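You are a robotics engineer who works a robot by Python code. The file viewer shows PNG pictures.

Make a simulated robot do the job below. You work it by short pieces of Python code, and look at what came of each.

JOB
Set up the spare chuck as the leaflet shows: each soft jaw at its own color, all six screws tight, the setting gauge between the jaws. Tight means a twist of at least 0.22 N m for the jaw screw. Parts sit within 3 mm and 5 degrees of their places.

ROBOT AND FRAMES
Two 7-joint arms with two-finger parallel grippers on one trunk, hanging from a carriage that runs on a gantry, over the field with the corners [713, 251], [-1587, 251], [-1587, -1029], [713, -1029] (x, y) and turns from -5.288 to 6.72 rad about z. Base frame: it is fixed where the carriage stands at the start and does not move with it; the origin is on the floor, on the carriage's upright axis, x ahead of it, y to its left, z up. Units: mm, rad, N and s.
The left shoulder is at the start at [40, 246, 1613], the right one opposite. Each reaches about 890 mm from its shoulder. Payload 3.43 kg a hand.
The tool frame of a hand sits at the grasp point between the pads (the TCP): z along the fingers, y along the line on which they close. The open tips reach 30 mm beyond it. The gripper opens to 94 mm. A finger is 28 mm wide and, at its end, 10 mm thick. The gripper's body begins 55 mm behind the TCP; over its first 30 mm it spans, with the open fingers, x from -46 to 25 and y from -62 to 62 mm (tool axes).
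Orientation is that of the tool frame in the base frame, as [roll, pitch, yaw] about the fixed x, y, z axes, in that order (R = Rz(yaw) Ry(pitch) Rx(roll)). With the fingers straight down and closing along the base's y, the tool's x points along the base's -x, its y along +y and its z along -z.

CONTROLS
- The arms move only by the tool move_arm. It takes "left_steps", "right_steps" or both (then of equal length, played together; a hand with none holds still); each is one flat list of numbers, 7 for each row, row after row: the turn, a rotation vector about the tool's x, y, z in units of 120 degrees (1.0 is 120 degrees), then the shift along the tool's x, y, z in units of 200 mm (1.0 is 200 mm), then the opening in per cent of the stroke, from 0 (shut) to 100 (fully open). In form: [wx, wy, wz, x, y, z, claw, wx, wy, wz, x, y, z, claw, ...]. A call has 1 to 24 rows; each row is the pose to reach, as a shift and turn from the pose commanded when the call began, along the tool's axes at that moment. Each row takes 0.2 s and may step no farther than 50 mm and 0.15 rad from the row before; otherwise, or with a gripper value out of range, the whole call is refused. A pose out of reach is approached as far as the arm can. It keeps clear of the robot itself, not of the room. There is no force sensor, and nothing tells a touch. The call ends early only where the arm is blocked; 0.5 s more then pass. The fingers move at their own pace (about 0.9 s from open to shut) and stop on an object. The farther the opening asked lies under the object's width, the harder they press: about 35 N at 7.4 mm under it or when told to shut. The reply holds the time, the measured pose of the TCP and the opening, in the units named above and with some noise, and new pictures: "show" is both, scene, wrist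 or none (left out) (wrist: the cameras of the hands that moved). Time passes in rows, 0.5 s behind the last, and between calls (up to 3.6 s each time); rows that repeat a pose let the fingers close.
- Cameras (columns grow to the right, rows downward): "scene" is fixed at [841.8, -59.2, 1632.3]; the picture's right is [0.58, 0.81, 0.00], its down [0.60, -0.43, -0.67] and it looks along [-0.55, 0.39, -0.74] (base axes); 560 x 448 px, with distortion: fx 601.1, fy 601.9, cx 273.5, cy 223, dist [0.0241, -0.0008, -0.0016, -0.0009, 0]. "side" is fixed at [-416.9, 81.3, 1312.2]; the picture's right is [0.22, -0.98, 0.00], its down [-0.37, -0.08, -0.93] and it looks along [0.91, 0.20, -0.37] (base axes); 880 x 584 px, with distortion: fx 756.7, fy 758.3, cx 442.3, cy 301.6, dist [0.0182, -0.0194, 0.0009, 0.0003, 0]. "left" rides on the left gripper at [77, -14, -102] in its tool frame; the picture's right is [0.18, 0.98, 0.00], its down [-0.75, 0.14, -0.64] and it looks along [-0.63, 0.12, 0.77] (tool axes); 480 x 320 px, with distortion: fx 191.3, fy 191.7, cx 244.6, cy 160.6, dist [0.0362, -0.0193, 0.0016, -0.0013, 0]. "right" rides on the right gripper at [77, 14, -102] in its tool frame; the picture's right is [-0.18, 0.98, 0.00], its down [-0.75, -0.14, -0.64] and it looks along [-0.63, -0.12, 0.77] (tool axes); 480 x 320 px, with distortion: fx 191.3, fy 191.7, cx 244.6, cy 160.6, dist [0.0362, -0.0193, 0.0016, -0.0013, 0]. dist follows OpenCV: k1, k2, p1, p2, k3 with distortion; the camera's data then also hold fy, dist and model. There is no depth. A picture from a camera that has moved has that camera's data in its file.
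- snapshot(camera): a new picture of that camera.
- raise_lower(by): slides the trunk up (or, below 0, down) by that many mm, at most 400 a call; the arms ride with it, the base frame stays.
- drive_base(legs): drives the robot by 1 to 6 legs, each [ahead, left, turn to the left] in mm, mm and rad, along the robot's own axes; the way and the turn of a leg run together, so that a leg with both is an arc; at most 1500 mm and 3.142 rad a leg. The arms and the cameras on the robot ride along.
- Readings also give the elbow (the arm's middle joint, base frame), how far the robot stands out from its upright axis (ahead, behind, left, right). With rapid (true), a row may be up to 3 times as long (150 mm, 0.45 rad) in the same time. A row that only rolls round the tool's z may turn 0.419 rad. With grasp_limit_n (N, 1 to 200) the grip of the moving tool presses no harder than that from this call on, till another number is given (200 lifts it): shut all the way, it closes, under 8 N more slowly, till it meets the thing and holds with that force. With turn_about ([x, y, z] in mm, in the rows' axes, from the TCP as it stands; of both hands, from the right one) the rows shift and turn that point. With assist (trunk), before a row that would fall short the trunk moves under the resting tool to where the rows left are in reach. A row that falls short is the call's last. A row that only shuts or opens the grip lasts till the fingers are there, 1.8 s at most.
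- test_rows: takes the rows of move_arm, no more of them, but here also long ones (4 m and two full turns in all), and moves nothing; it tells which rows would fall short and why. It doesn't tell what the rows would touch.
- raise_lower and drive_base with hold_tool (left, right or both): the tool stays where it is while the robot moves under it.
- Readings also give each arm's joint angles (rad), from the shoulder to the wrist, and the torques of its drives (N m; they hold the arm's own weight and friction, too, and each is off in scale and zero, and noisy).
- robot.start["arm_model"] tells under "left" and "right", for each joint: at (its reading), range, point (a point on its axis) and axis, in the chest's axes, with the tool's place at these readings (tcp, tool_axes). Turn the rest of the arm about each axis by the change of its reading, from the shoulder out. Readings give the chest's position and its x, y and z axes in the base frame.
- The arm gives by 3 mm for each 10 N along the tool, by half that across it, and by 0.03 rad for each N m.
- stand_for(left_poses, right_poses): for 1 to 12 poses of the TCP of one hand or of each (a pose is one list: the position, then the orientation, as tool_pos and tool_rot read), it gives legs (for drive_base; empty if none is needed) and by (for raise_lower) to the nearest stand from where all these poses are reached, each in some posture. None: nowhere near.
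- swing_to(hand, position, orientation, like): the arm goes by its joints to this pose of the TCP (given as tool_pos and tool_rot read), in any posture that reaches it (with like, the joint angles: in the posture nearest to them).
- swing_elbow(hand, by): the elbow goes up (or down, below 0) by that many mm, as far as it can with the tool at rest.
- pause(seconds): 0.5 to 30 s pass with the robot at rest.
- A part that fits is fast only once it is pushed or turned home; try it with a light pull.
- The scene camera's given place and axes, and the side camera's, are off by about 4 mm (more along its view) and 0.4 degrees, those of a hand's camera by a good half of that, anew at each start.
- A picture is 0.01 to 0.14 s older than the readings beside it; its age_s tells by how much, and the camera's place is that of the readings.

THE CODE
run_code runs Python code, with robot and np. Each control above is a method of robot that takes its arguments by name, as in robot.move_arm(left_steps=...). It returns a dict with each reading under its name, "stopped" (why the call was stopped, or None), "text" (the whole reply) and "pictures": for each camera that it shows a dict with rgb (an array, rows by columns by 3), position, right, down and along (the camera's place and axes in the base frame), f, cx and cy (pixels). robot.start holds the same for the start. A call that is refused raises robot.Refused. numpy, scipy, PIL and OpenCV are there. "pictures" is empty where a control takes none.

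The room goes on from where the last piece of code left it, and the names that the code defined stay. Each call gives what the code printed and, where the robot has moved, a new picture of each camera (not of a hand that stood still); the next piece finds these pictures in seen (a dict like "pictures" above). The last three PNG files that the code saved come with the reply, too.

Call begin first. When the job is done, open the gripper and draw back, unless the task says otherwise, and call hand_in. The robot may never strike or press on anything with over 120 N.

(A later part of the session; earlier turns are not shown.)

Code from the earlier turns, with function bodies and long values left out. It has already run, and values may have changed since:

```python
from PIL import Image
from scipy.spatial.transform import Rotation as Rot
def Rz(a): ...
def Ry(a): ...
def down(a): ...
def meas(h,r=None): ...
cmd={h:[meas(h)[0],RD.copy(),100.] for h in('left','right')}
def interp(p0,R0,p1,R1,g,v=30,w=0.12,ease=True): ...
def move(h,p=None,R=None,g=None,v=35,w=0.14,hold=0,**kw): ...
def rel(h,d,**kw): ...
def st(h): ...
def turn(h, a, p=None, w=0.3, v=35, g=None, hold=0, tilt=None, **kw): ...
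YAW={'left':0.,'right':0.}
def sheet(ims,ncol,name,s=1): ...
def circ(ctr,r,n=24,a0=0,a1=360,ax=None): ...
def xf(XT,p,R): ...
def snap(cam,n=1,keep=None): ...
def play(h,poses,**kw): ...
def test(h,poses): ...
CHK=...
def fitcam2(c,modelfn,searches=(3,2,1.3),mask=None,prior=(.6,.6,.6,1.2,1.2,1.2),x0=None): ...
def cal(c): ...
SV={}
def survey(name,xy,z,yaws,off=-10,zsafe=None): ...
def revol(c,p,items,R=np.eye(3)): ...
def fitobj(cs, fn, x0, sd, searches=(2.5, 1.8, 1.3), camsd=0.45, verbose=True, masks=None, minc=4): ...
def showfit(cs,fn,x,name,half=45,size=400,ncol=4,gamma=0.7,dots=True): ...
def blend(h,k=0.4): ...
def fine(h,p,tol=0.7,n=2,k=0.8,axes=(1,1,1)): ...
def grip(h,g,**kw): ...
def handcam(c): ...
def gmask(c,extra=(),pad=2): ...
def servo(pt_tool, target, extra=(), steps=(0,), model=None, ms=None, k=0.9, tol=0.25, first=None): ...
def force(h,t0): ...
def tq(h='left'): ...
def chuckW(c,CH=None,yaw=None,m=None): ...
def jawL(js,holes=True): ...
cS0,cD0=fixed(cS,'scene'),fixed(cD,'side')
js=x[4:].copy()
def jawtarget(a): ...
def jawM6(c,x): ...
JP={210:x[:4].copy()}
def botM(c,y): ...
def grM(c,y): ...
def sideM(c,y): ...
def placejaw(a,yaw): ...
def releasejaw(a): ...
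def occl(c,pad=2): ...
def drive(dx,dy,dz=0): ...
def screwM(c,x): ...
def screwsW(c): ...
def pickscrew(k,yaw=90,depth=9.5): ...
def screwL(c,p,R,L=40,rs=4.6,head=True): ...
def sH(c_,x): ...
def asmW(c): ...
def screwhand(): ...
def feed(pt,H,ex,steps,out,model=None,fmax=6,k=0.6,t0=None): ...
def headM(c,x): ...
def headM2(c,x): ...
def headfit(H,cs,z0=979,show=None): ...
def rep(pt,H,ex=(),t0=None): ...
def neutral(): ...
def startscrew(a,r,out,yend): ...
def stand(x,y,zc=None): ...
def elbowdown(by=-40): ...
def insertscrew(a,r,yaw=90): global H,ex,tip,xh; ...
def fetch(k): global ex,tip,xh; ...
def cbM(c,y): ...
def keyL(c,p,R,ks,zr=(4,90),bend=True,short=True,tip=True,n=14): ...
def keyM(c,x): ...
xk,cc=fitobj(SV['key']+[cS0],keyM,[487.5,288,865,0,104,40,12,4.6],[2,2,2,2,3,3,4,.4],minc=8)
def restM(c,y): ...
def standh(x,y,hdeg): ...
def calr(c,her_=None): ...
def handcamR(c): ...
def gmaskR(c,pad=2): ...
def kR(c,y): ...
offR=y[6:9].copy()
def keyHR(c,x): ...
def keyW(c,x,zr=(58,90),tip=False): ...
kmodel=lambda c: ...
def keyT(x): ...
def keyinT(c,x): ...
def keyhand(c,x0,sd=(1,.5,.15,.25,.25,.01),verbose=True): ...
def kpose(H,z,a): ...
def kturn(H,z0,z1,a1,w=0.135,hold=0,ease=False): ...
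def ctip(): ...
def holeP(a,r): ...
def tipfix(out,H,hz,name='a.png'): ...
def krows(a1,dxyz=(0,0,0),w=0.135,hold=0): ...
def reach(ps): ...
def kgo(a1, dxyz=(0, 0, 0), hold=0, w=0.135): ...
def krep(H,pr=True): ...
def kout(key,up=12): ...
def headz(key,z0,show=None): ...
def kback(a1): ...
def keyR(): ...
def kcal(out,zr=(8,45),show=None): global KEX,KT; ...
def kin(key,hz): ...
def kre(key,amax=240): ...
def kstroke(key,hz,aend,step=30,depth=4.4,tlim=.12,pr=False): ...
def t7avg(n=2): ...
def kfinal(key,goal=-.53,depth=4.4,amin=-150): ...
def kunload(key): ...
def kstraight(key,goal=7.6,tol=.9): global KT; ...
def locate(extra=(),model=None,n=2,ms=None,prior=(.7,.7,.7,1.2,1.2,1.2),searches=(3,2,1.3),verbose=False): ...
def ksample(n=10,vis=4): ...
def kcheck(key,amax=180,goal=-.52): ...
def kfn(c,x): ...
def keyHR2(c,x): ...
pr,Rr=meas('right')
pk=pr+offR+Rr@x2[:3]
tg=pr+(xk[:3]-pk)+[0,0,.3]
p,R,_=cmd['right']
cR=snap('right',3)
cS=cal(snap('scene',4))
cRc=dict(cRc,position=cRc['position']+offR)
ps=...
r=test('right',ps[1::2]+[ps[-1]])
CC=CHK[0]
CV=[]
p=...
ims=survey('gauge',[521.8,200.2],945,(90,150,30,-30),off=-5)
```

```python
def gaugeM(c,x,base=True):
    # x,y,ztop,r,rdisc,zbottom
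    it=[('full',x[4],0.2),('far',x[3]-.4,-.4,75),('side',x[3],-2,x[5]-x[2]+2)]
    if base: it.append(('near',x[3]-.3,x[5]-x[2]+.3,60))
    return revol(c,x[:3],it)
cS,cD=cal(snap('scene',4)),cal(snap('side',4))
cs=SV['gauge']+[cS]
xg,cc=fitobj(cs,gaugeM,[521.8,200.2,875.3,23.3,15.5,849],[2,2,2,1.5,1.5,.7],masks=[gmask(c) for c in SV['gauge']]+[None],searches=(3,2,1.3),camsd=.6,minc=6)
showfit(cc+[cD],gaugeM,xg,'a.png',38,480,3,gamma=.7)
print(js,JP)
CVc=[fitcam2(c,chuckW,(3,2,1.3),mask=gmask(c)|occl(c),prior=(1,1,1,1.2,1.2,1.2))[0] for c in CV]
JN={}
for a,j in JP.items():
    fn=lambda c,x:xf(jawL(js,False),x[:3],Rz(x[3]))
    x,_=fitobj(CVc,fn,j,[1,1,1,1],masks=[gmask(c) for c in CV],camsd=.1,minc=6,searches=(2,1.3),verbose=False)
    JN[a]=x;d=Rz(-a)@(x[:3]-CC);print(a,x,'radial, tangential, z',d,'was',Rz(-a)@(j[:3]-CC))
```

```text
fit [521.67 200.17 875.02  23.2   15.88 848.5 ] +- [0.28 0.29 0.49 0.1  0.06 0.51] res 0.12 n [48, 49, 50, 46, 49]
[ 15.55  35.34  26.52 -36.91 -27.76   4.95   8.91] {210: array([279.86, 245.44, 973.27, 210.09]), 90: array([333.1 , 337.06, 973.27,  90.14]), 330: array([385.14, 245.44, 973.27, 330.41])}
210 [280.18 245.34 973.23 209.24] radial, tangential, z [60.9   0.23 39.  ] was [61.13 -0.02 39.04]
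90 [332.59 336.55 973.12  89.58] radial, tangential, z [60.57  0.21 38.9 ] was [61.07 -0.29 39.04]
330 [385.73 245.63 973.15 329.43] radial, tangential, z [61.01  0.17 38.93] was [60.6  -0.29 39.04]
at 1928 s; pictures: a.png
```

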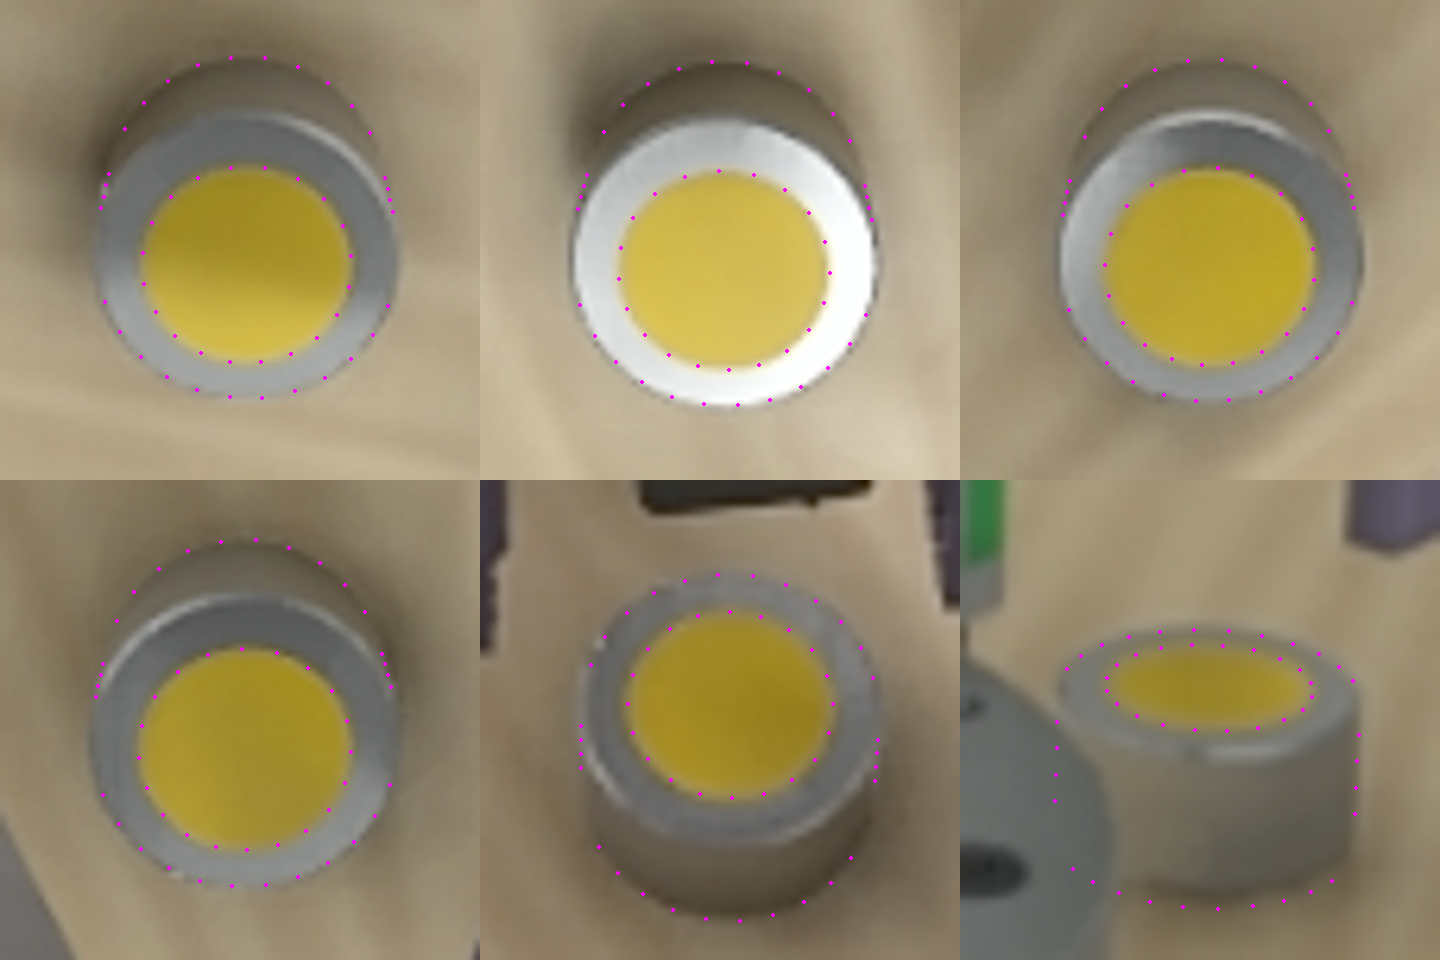

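```python
JP0=dict(JP);JP.update(JN)
G=xg[:3].copy()
turn('left',90,np.r_[G[:2],935],hold=1);blend('left',.5);cmd['left'][1]=down(90)
def gtool():
    c=cal(snap('left',3));hc=handcam(c)
    x0=c['tR'].T@(G-c['tp'])
    # the gauge seen from the hand, with its known size
    fn=lambda c_,x:gaugeM(c_,np.r_[x[:3],xg[3:5],x[2]-26.3])
    x,cc=fitobj([c],fn,G,[2,2,.6],masks=[gmask(c)],camsd=1e-3,minc=6,searches=(3,2,1.3),verbose=False)
    return c,x,c['tR'].T@(x-c['tp'])
for zt in(915,903,894.3):
    c,x,gt=gtool();e=x[:2]-c['tp'][:2]
    print('gauge seen',x,'in tool',gt)
    rel('left',np.r_[.8*e,zt-c['tp'][2]],v=6,hold=1)
c,x,gt=gtool();print('gauge seen',x,'in tool',gt);st('left')
```

```text
gauge seen [522.15 200.45 875.64] in tool [-2.21  0.19 60.86]
gauge seen [521.95 198.84 875.83] in tool [-0.86 -0.29 39.87]
gauge seen [521.64 199.46 876.34] in tool [ 1.06  0.24 27.26]
gauge seen [522.11 200.68 876.22] in tool [-0.79 -0.22 17.08]
left p [521.9 199.9 893.3] d [-0.04 -0.74  1.05] erot(mrad) [-1.   0.4 -3.2] yaw 89.8 w 65.8 q [-0.016, -0.086, -0.557, 1.194, 0.232, -1.218, 1.051] tq [7.8, -7.31, -0.7, 7.83, -0.08, 0.1, -0.16]
at 1937 s; pictures: scene, left, side
```

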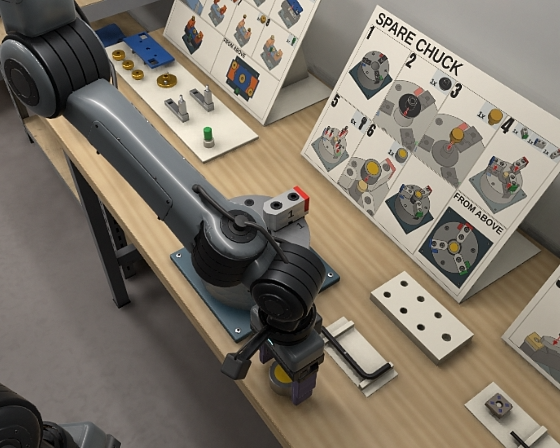

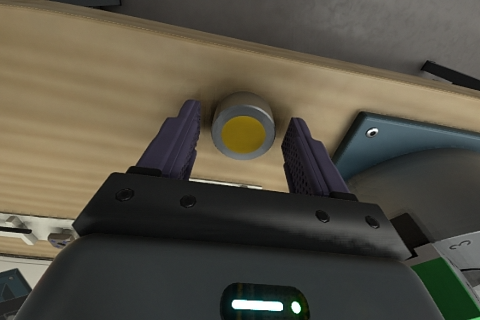

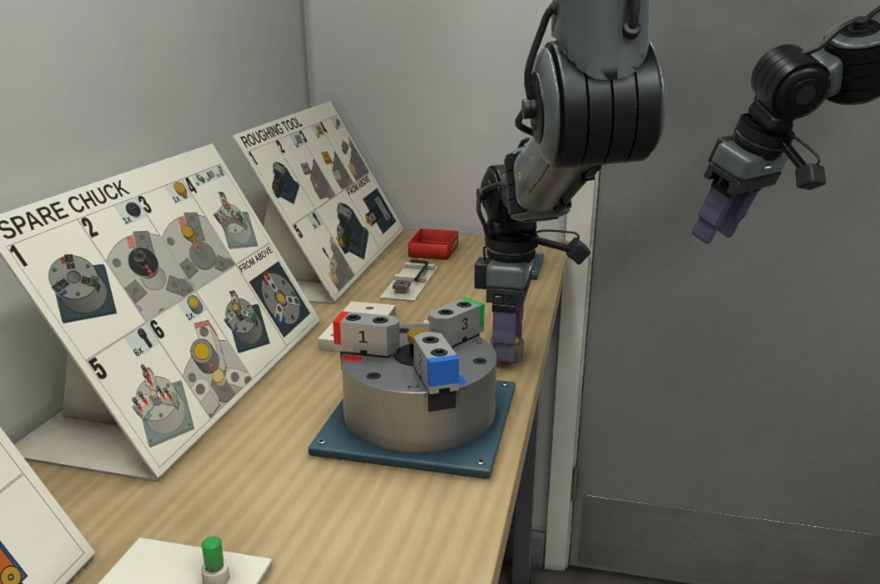

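```python
rel('left',[.1,.5,1.7],v=2,hold=2);c,x,gt=gtool();print(gt);t0=tq()
p,R,_=cmd['left'];play('left',[(p,R,g) for g in(62,57,53,51,49,47,44,40,36,30,30,30,30)]);st('left')
rel('left',[0,0,8],v=3,hold=1);rel('left',[0,0,25],v=8,hold=1);st('left');print('F',force('left',t0))
def gaugeH(c,x):
    # x: top centre in the tool frame, tilts about x and y (deg)
    R=Rot.from_rotvec(np.radians([x[3],x[4],0])).as_matrix()@np.diag([1,-1,-1.])
    return revol(c,x[:3],[('full',xg[4],.2),('far',xg[3]-.4,-.4,40),('near',xg[3]-.3,-26,45)],R)
c=snap('left',4)
xgh,_=fitobj([handcam(c)],gaugeH,np.r_[gt,0,0],[1,1,1,1,1.5],masks=[gmask(c,pad=1)],camsd=1e-3,minc=6)
showfit([handcam(c)],gaugeH,xgh,'a.png',45,700,1,gamma=.7)
```

```text
[ 0.3   0.29 18.71]
left p [521.9 200.6 894.5] d [-0.14 -0.54  0.55] erot(mrad) [-1.  -1.6 -3.2] yaw 89.8 w 46.2 q [-0.016, -0.086, -0.557, 1.201, 0.234, -1.223, 1.049] tq [7.72, -6.91, -0.89, 7.66, -0.06, 0.1, -0.14]
left p [521.4 198.4 928.7] d [-0.64 -2.74  1.75] erot(mrad) [-1.  -2.6 -2.2] yaw 89.9 w 46.2 q [-0.044, -0.051, -0.59, 1.346, 0.269, -1.328, 1.04] tq [8.09, -6.86, -1.01, 9.05, 0.03, 0.06, -0.1]
F [ 3.36  0.18 -6.09]
fit [ 0.18  0.16 19.02 -0.25 -0.41] +- [0.21 0.11 0.35 0.63 0.38] res 0.09 n [38]
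at 1944 s; pictures: scene, left, side, a.png
```

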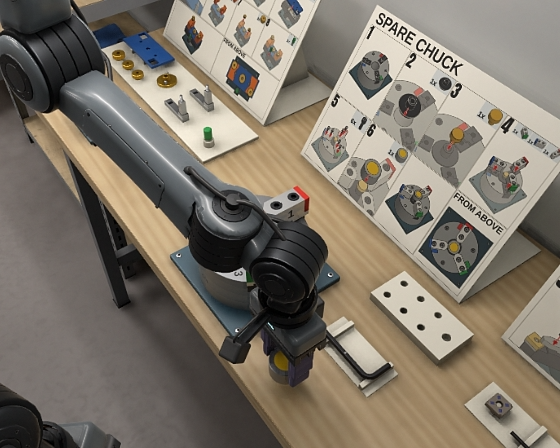

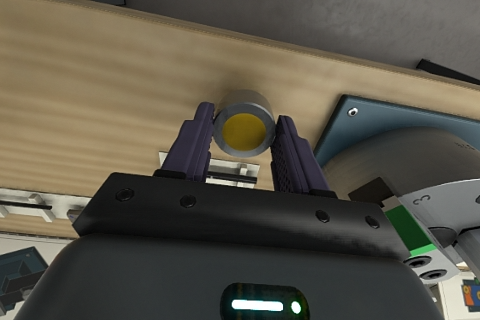

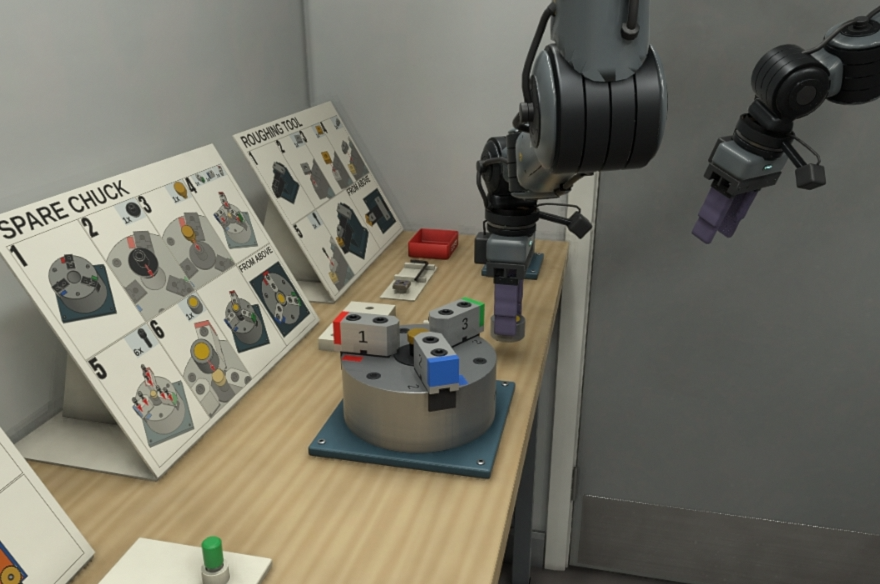

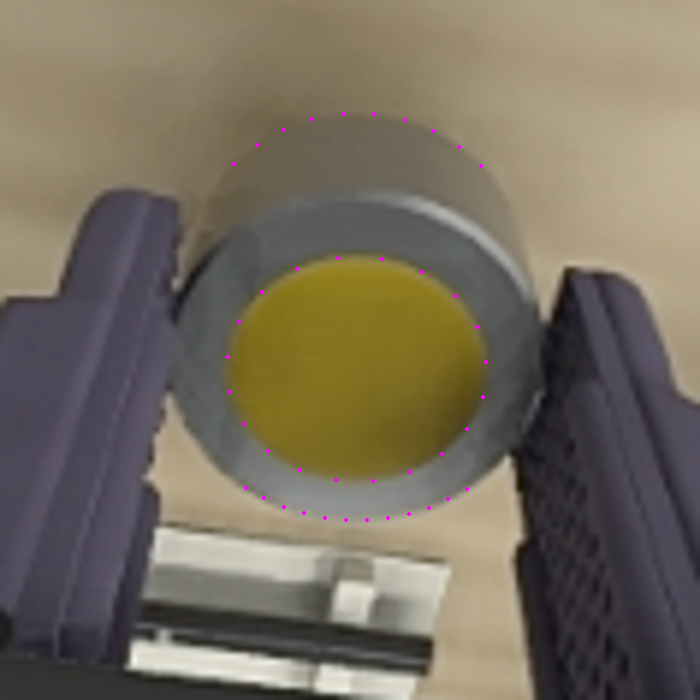

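```python
move('left',np.r_[cmd['left'][0][:2],1050],v=18)
move('left',np.r_[CC[:2],1050],v=20,hold=1);blend('left',.5);cmd['left'][1]=down(90)
move('left',np.r_[cmd['left'][0][:2],1032],v=8,hold=1)
c=snap('left',4)
xgh,_=fitobj([handcam(c)],gaugeH,xgh,[1,1,1,1,1.5],masks=[gmask(c,pad=1)],camsd=1e-3,minc=6)
Rg=Rot.from_rotvec(np.radians([xgh[3],xgh[4],0])).as_matrix();GB=xgh[:3]+Rg@[0,0,26.2];print(GB)
GEX=[np.vstack([circ(xgh[:3],24.5,16)[0],circ(GB,24.5,16)[0]])]
# centre of the three noses
A=[];b=[]
for a,j in JP.items():
    n=Rz(j[3])[:,0];A.append(np.r_[n[:2],1]);b.append(n[:2]@(j[:2]+js[3]*n[:2]))
NC=np.linalg.solve(A,b);print('nose circle',NC)
out=servo(GB,NC[:2],GEX,(0,-6,-3),model=asmW,k=.7)
showfit([out[0]],lambda c,x:asmW(c),None,'a.png',110,900,1,gamma=.8)
```

```text
fit [ 0.32  0.14 18.76 -0.05 -0.32] +- [0.18 0.11 0.3  0.51 0.37] res 0.07 n [42]
[ 0.18  0.16 44.96]
nose circle [332.87 275.73  23.91]
point [333.36 275.27 987.23] off [ 0.49 -0.46] true-cmd [ 1.14 -0.62  0.2 ] tilt [-2.68  0.16 -2.71]
point [333.2  275.   981.39] off [ 0.34 -0.73] true-cmd [ 1.31 -1.21  0.35] tilt [-2.52 -0.27 -2.91]
point [333.05 276.13 979.35] off [0.19 0.4 ] true-cmd [ 1.37 -0.61  1.31] tilt [-2.14 -0.92 -2.91]
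at 1953 s; pictures: scene, left, side, a.png
```

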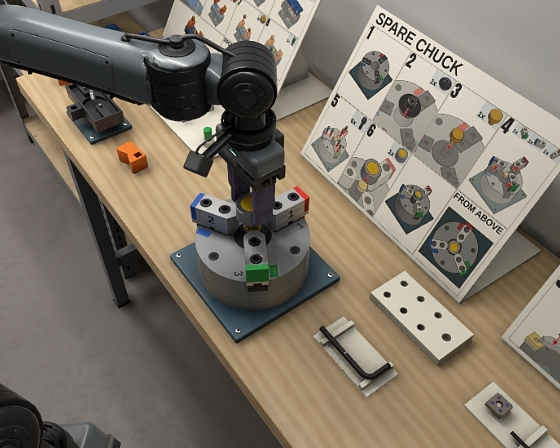

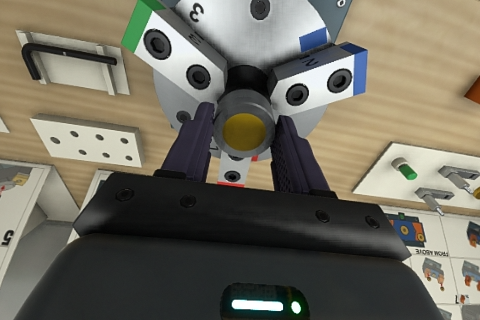

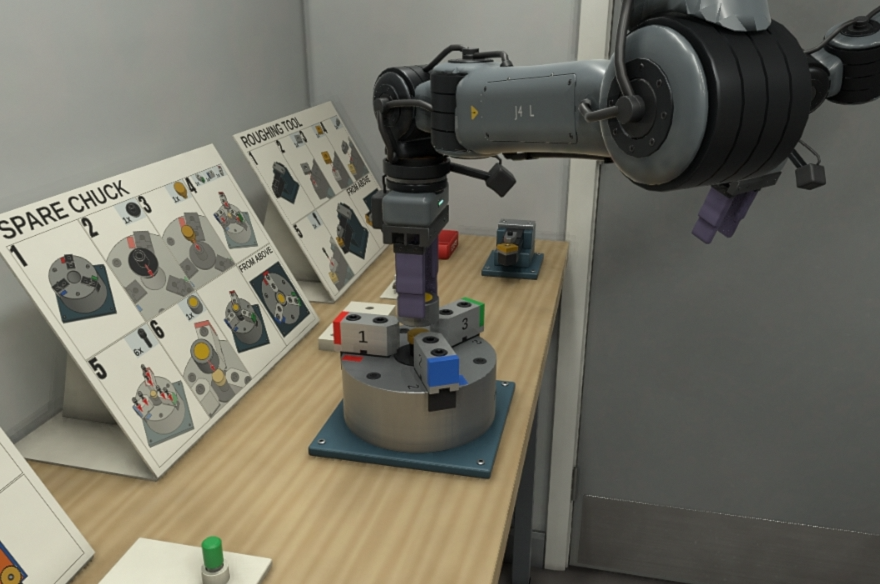

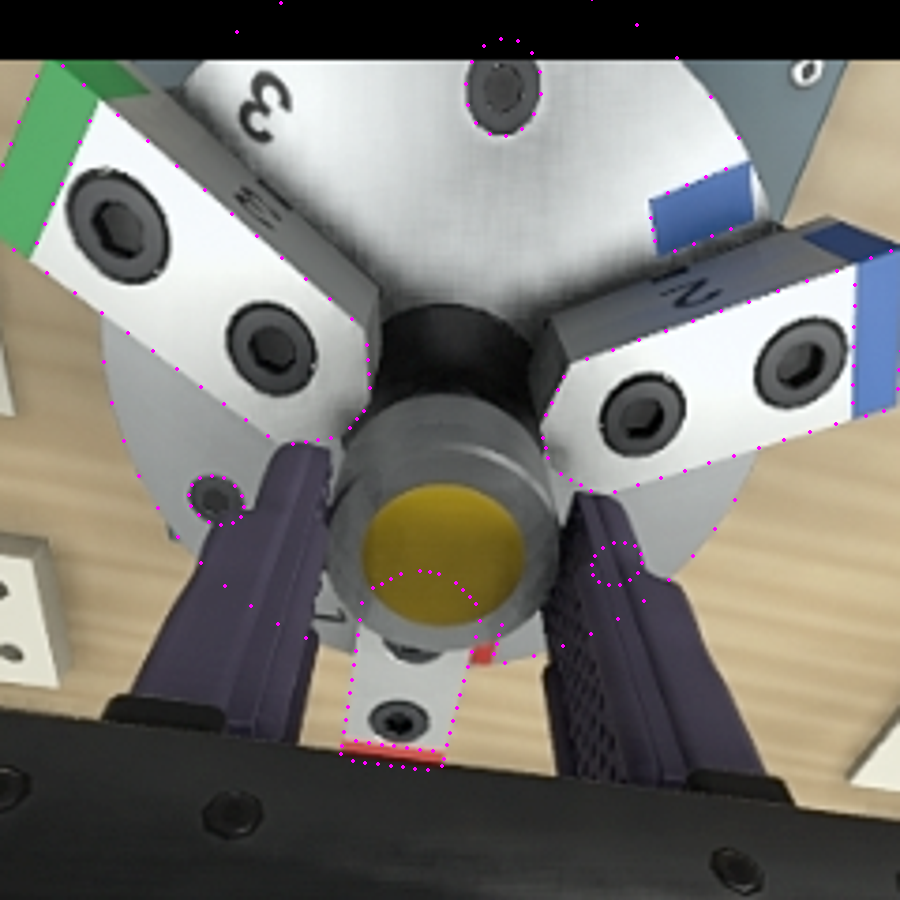

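```python
t0=tq();Hn=np.r_[NC[:2],0]
def gfeed(steps,out,fmax=9):
    for dz in steps:
        q=out[1]+out[2]@GB;e=Hn[:2]-q[:2]
        rel('left',np.r_[np.clip(.55*e,-.5,.5),dz],v=3,hold=1)
        out=locate(GEX,asmW);c2,p,R=out;F=force('left',t0);q=p+R@GB
        x,_=fitobj([handcam(c2 if 'w' in c2 else snap('left',2))],gaugeH,xgh,[1,1,1,2,3],masks=[gmask(c2,pad=1)],camsd=1e-3,minc=6,verbose=False)
        print('bottom z %.2f off'%q[2],q[:2]-Hn[:2],'true-cmd',p-cmd['left'][0],'F',F,'in hand',x)
        if F[2]>fmax or (p-cmd['left'][0])[2]>3 or abs(x[4]-xgh[4])>2.5: print('catch');break
    return out
out=gfeed((-2,-2,-1.2,-1.2,-1.2,-1.2,-1.5),out)
```

```text
bottom z 976.92 off [-0.4  -0.21] true-cmd [ 0.92 -1.    0.88] F [-0.46 -0.5  -0.35] in hand [ 0.37  0.11 18.68  0.01 -0.46]
bottom z 974.34 off [0.06 0.06] true-cmd [ 1.14 -0.84  0.3 ] F [-1.98 -0.78  1.4 ] in hand [ 0.32  0.14 18.75 -0.08 -0.32]
bottom z 972.48 off [-0.22  0.1 ] true-cmd [ 0.87 -0.75 -0.36] F [-1.28 -1.15  1.03] in hand [ 0.31  0.14 18.78 -0.14 -0.35]
bottom z 971.57 off [-0.28 -0.03] true-cmd [ 0.68 -0.84 -0.06] F [-1.1  -0.39  1.06] in hand [ 0.32  0.14 18.74 -0.19 -0.39]
bottom z 970.21 off [ 0.26 -0.03] true-cmd [ 1.11 -0.77 -0.23] F [-2.13 -1.91  1.59] in hand [ 0.34  0.12 18.72  0.05 -0.38]
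bottom z 969.18 off [ 0.03 -0.04] true-cmd [ 0.93 -0.72 -0.06] F [-1.61 -3.32  1.63] in hand [ 0.31  0.13 18.76  0.14 -0.37]
bottom z 967.93 off [ 0.04 -0.04] true-cmd [ 0.94 -0.9   0.19] F [-0.38 -0.72 -0.38] in hand [ 0.33  0.12 18.74  0.2  -0.42]
at 1958 s; pictures: scene, left, side
```

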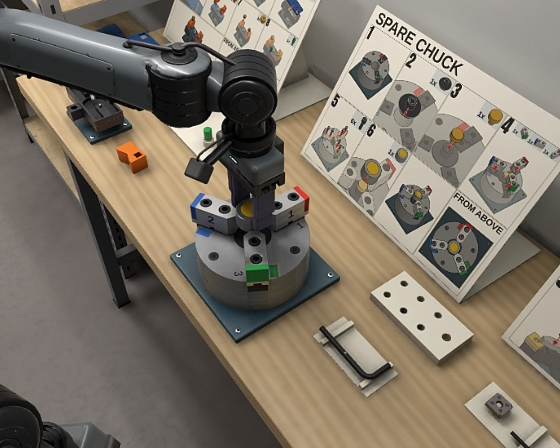

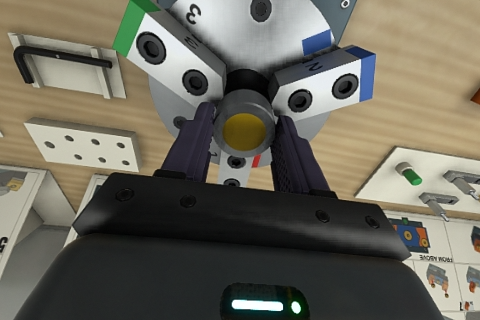

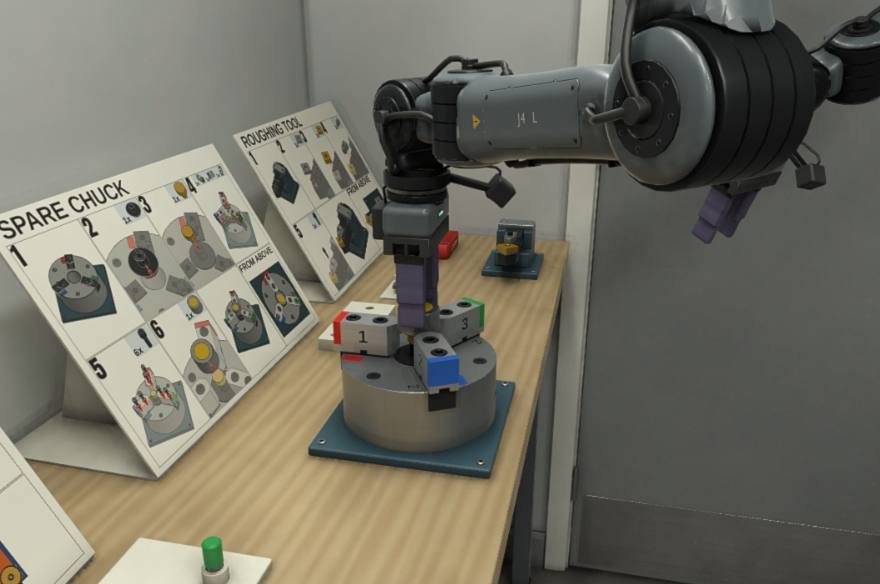

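```python
out=gfeed((-2,-2,-1.2,-1,-1,-.8),out,fmax=7.5)
```

```text
bottom z 965.94 off [ 0.07 -0.03] true-cmd [ 1.11 -0.95  0.21] F [-1.62 -2.58  1.57] in hand [ 0.37  0.13 18.69  0.09 -0.41]
bottom z 963.55 off [ 0.27 -0.01] true-cmd [ 1.34 -0.86 -0.19] F [-2.02 -2.51  2.07] in hand [ 0.35  0.13 18.69  0.13 -0.36]
bottom z 963.23 off [ 0.38 -0.01] true-cmd [ 1.64 -0.86  0.69] F [-2.72 -2.54  3.24] in hand [ 0.35  0.14 18.71  0.13 -0.4 ]
bottom z 963.24 off [ 0.34 -0.02] true-cmd [ 1.6  -0.95  1.71] F [-1.08 -3.53  8.55] in hand [ 0.33  0.13 18.72  0.01 -0.35]
catch
at 1960 s; pictures: scene, left, side
```

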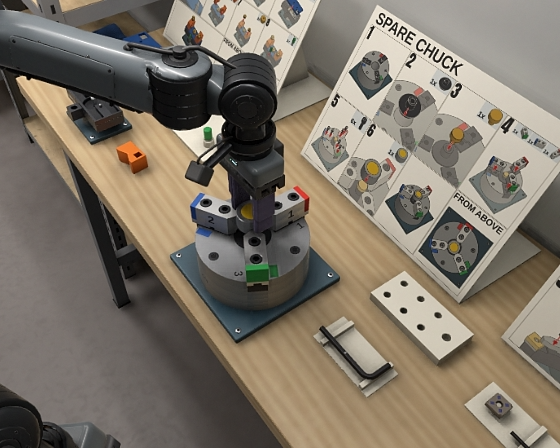

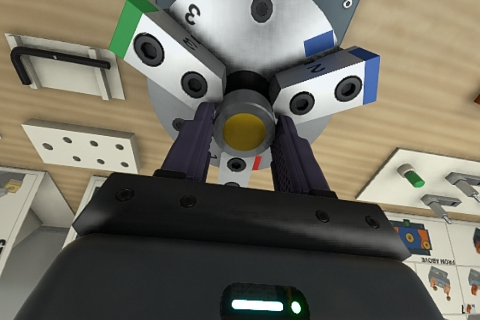

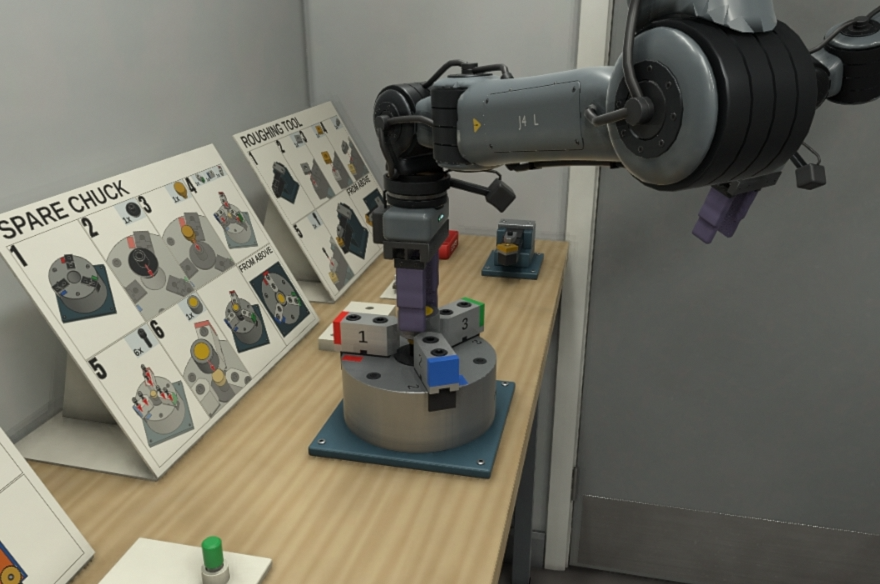

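```python
rel('left',[-.2,0,1.0],v=2,hold=1)
p,R,_=cmd['left'];play('left',[(p,R,g) for g in(40,46,50,53,56,60,64,64,64)]);st('left')
rel('left',[0,0,15],v=5);rel('left',[0,0,25],v=12,hold=1);grip('left',90)
GV=[]
for a in(90,150,210,30,-30):
    turn('left',a,np.r_[CC[:2],1052]+Rz(a)@[14,0,0],hold=1);GV.append(cal(snap('left',3)))
gm=lambda c:gmask(c,[ (np.vstack([circ([*CC[:2],990],25,16)[0],circ([*CC[:2],962],25,16)[0]])-c['tp'])@c['tR'] ])
GVc=[fitcam2(c,asmW,(3,2,1.3),mask=gm(c),prior=(1,1,1,1.2,1.2,1.2))[0] for c in GV]
def gaugeW(c,x):
    R=Rot.from_rotvec(np.radians([x[3],x[4],0])).as_matrix()
    return revol(c,x[:3],[('full',xg[4],.2),('far',xg[3]-.4,-.4,75)],R)
xgw,cc=fitobj(GVc,gaugeW,[*NC[:2],989,0,0],[1,1,2,2,2],masks=[gmask(c) for c in GV],camsd=.15,minc=6)
# the stop's top, from the views taken before the gauge went in
def stopW(c,x): return revol(c,x[:3],[('far',x[3],-.3,85),('near',x[3]-.7,0,60)])
xs_,cs_=fitobj(CVc,lambda c,x:revol(c,x[:3],[('far',x[3],-.3,88)]),[332.7,276.1,962,13],[1,1,2,.7],masks=[gmask(c) for c in CV],camsd=.15,minc=6)
showfit(cc[:3],gaugeW,xgw,'a.png',55,500,3,gamma=.8)
showfit(cs_[:3],lambda c,x:revol(c,x[:3],[('full',x[3],-.3)]),xs_,'b.png',35,500,3,gamma=.7)
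```

```text
left p [ 331.9  277.3 1005.7] d [ 0.51  0.37 -1.8 ] erot(mrad) [-0.  -1.6 -4.2] yaw 89.8 w 60.6 q [-0.447, 0.04, -0.133, 1.953, 0.262, -1.501, 0.586] tq [2.23, 0.04, -0.24, 8.37, -0.03, 0.05, -0.15]
fit [332.93 276.19 988.73   1.04   0.39] +- [0.09 0.09 0.21 0.62 0.62] res 0.16 n [32, 32, 32, 32, 32]
fit [332.62 275.89 962.22  12.66] +- [0.12 0.13 0.58 0.17] res 0.16 n [12, 12, 12, 12, 12]
at 1983 s; pictures: scene, left, side, a.png, b.png
```

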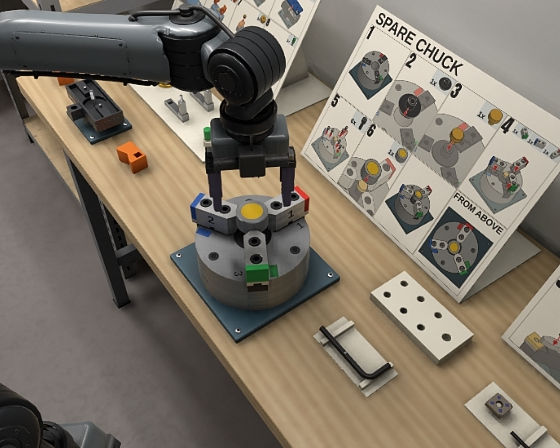

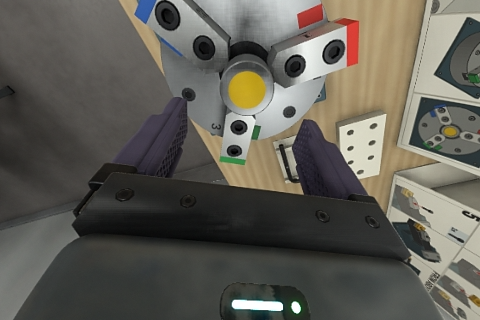

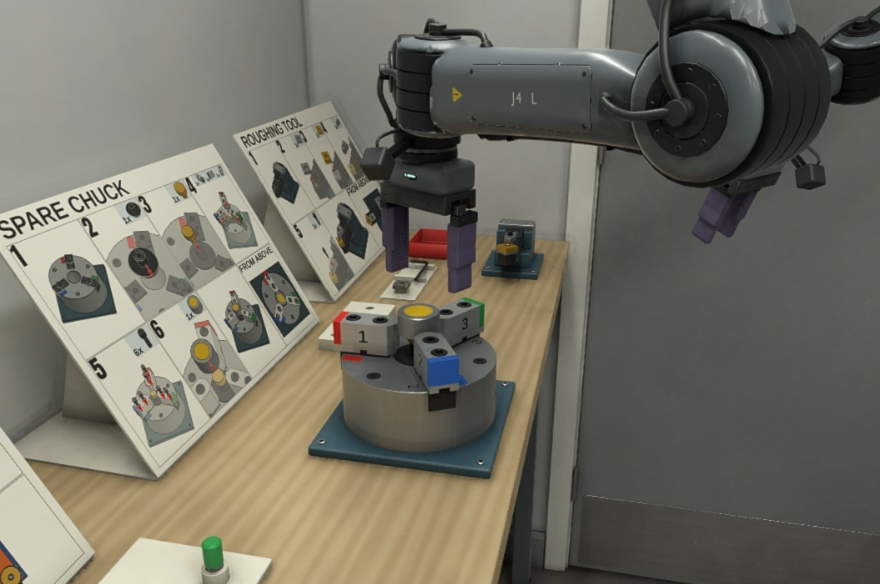

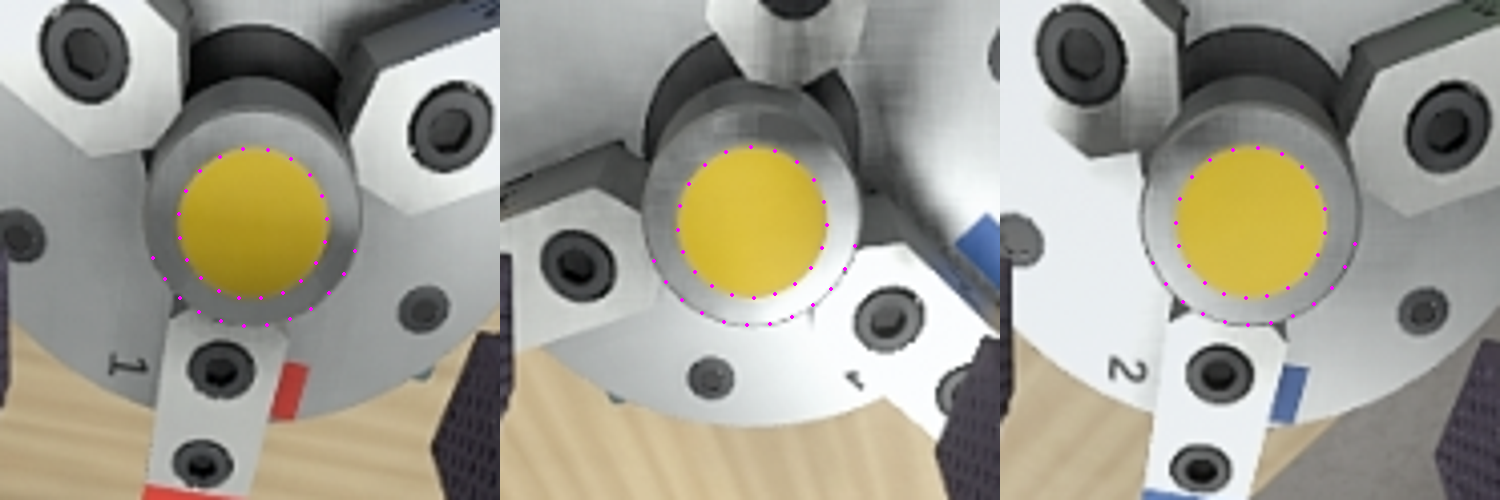

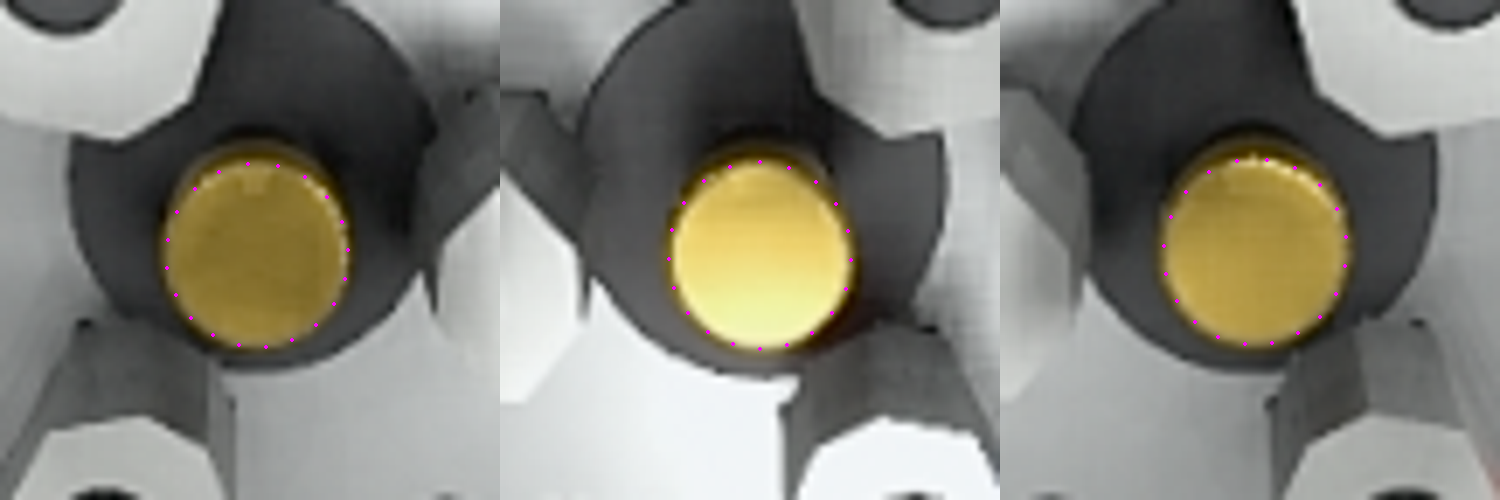

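```python
turn('left',90,np.r_[CC[:2],1100],g=100)
turn('left',90,[345,440,1100],hold=1);cLf=cal(snap('left',4))
turn('left',200,[380,410,1100],hold=1);cLf2=cal(snap('left',4))
turn('left',90,[300,250,1140])
move('left',[230,150,1150],hold=1)
grip('right',100)
stand(300,-260)
cS,cD=cal(snap('scene',4)),cal(snap('side',4))
a=np.vstack([np.hstack([cS0['rgb'],cS['rgb']])]);Image.fromarray(a).resize((1680,672),Image.BICUBIC).save('a.png')
Image.fromarray(np.hstack([cD0['rgb'],cD['rgb']])).save('b.png')
ims=[np.array(Image.fromarray(cLf['rgb']).rotate(180).resize((960,640),Image.BICUBIC)),np.array(Image.fromarray(cLf2['rgb']).resize((960,640),Image.BICUBIC))]
Image.fromarray(np.hstack(ims)).save('c.png')
```

```text
STOPPED None t: 2000.7
left_tool_pos: [268.0, 203.1, 1144.7]
left_tool_rot: [-3.136, -0.002, -1.567]
left_gripper_width: 93.7
left_joint angles: [-0.656, 0.522, -0.443, 2.513, 0.658, -1.73, 0.733]
left_joint torques: [-1.62, 2.83, 1.53, 8.15, -0.24, 0.17, -0.14]
left_elbow: [-64.6, 92.4, 1314.6]
left hand out of reach, approached as far as the arm can: row 3 (row 3: joint 4 at its end (1 is at the shoulder); short by 6.0 mm and 0.0 rad)
right_tool_pos: [620.5, -68.5, 1039.7]
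right_tool_rot: [-3.137, 0.349, -2.273]
right_gripper_width: 37.7
right_joint angles: [-0.084, 1.04, -1.251, 2.218, 0.344, -1.105, 1.089]
right_joint torques: [2.08, 6.79, 1.81, 7.47, 0.51, 0.26, 0.01]
right_elbow: [737.8, -398.8, 1374.4]
left joints allow a turn about the tool's z of: [3.84, -2.269]
trunk travel left (down, up): [-724.0, 57.0]
robot x, y, heading: [323.7, -82.6, 0.855]
stands out: [253.0, 202.0, 481.0, 596.0]
chest position: [320.9, -80.6, 1571.7]
chest axes: [[0.6556, 0.7551, -0.0004], [-0.7551, 0.6556, -0.0005], [-0.0001, 0.0006, 1.0]]
Traceback (most recent call last):
  File "code138", line 5, in <module>
    move('left',[230,150,1150],hold=1)
    ~~~~^^^^^^^^^^^^^^^^^^^^^^^^^^^^^^
  File "code5", line 44, in move
    return play(h,ps,**kw)
  File "code12", line 12, in play
    print('STOPPED',r['stopped'],r['text']); resync(h); raise RuntimeError('stopped')
                                                        ^^^^^^^^^^^^^^^^^^^^^^^^^^^^^
RuntimeError: stopped
at 2001 s; pictures: scene, left, side
```

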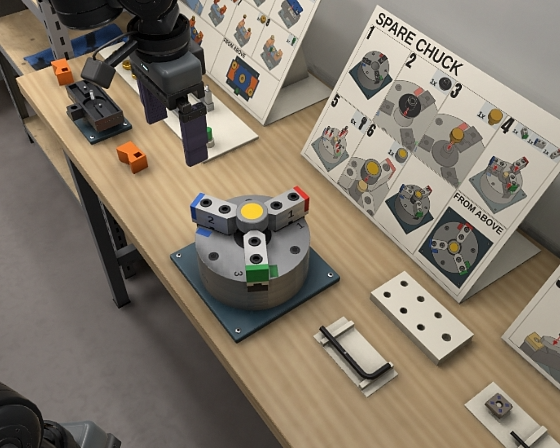

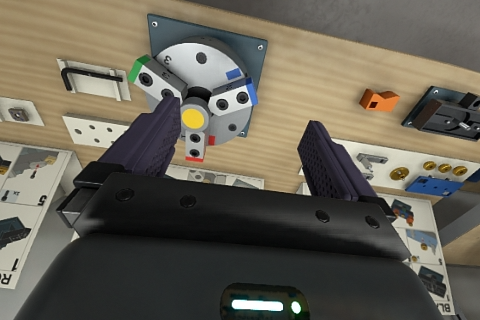

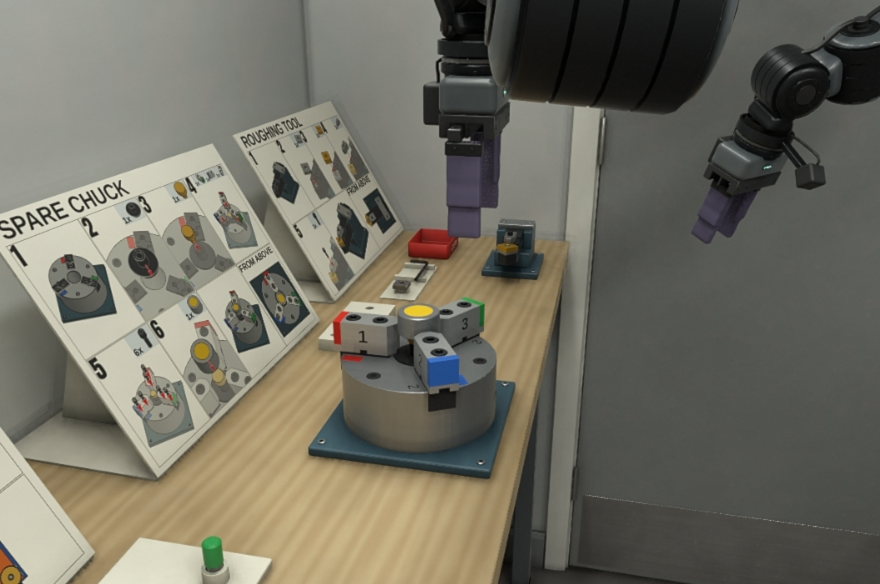

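```python
grip('right',100)
stand(290,-200)
cS,cD=cal(snap('scene',4)),cal(snap('side',4))
a=np.vstack([np.hstack([cS0['rgb'],cS['rgb']])]);Image.fromarray(a).resize((1680,672),Image.BICUBIC).save('a.png')
Image.fromarray(np.hstack([cD0['rgb'],cD['rgb']])).save('b.png')
ims=[np.array(Image.fromarray(cLf['rgb']).rotate(180).resize((960,640),Image.BICUBIC)),np.array(Image.fromarray(cLf2['rgb']).resize((960,640),Image.BICUBIC))]
Image.fromarray(np.hstack(ims)).save('c.png')
```

```text
[289.7, -203.0, 0.856] [291.6, -199.5, 1571.4] [-724.0, 57.0]
at 2003 s; pictures: scene, right, left, side, a.png, b.png, c.png
```

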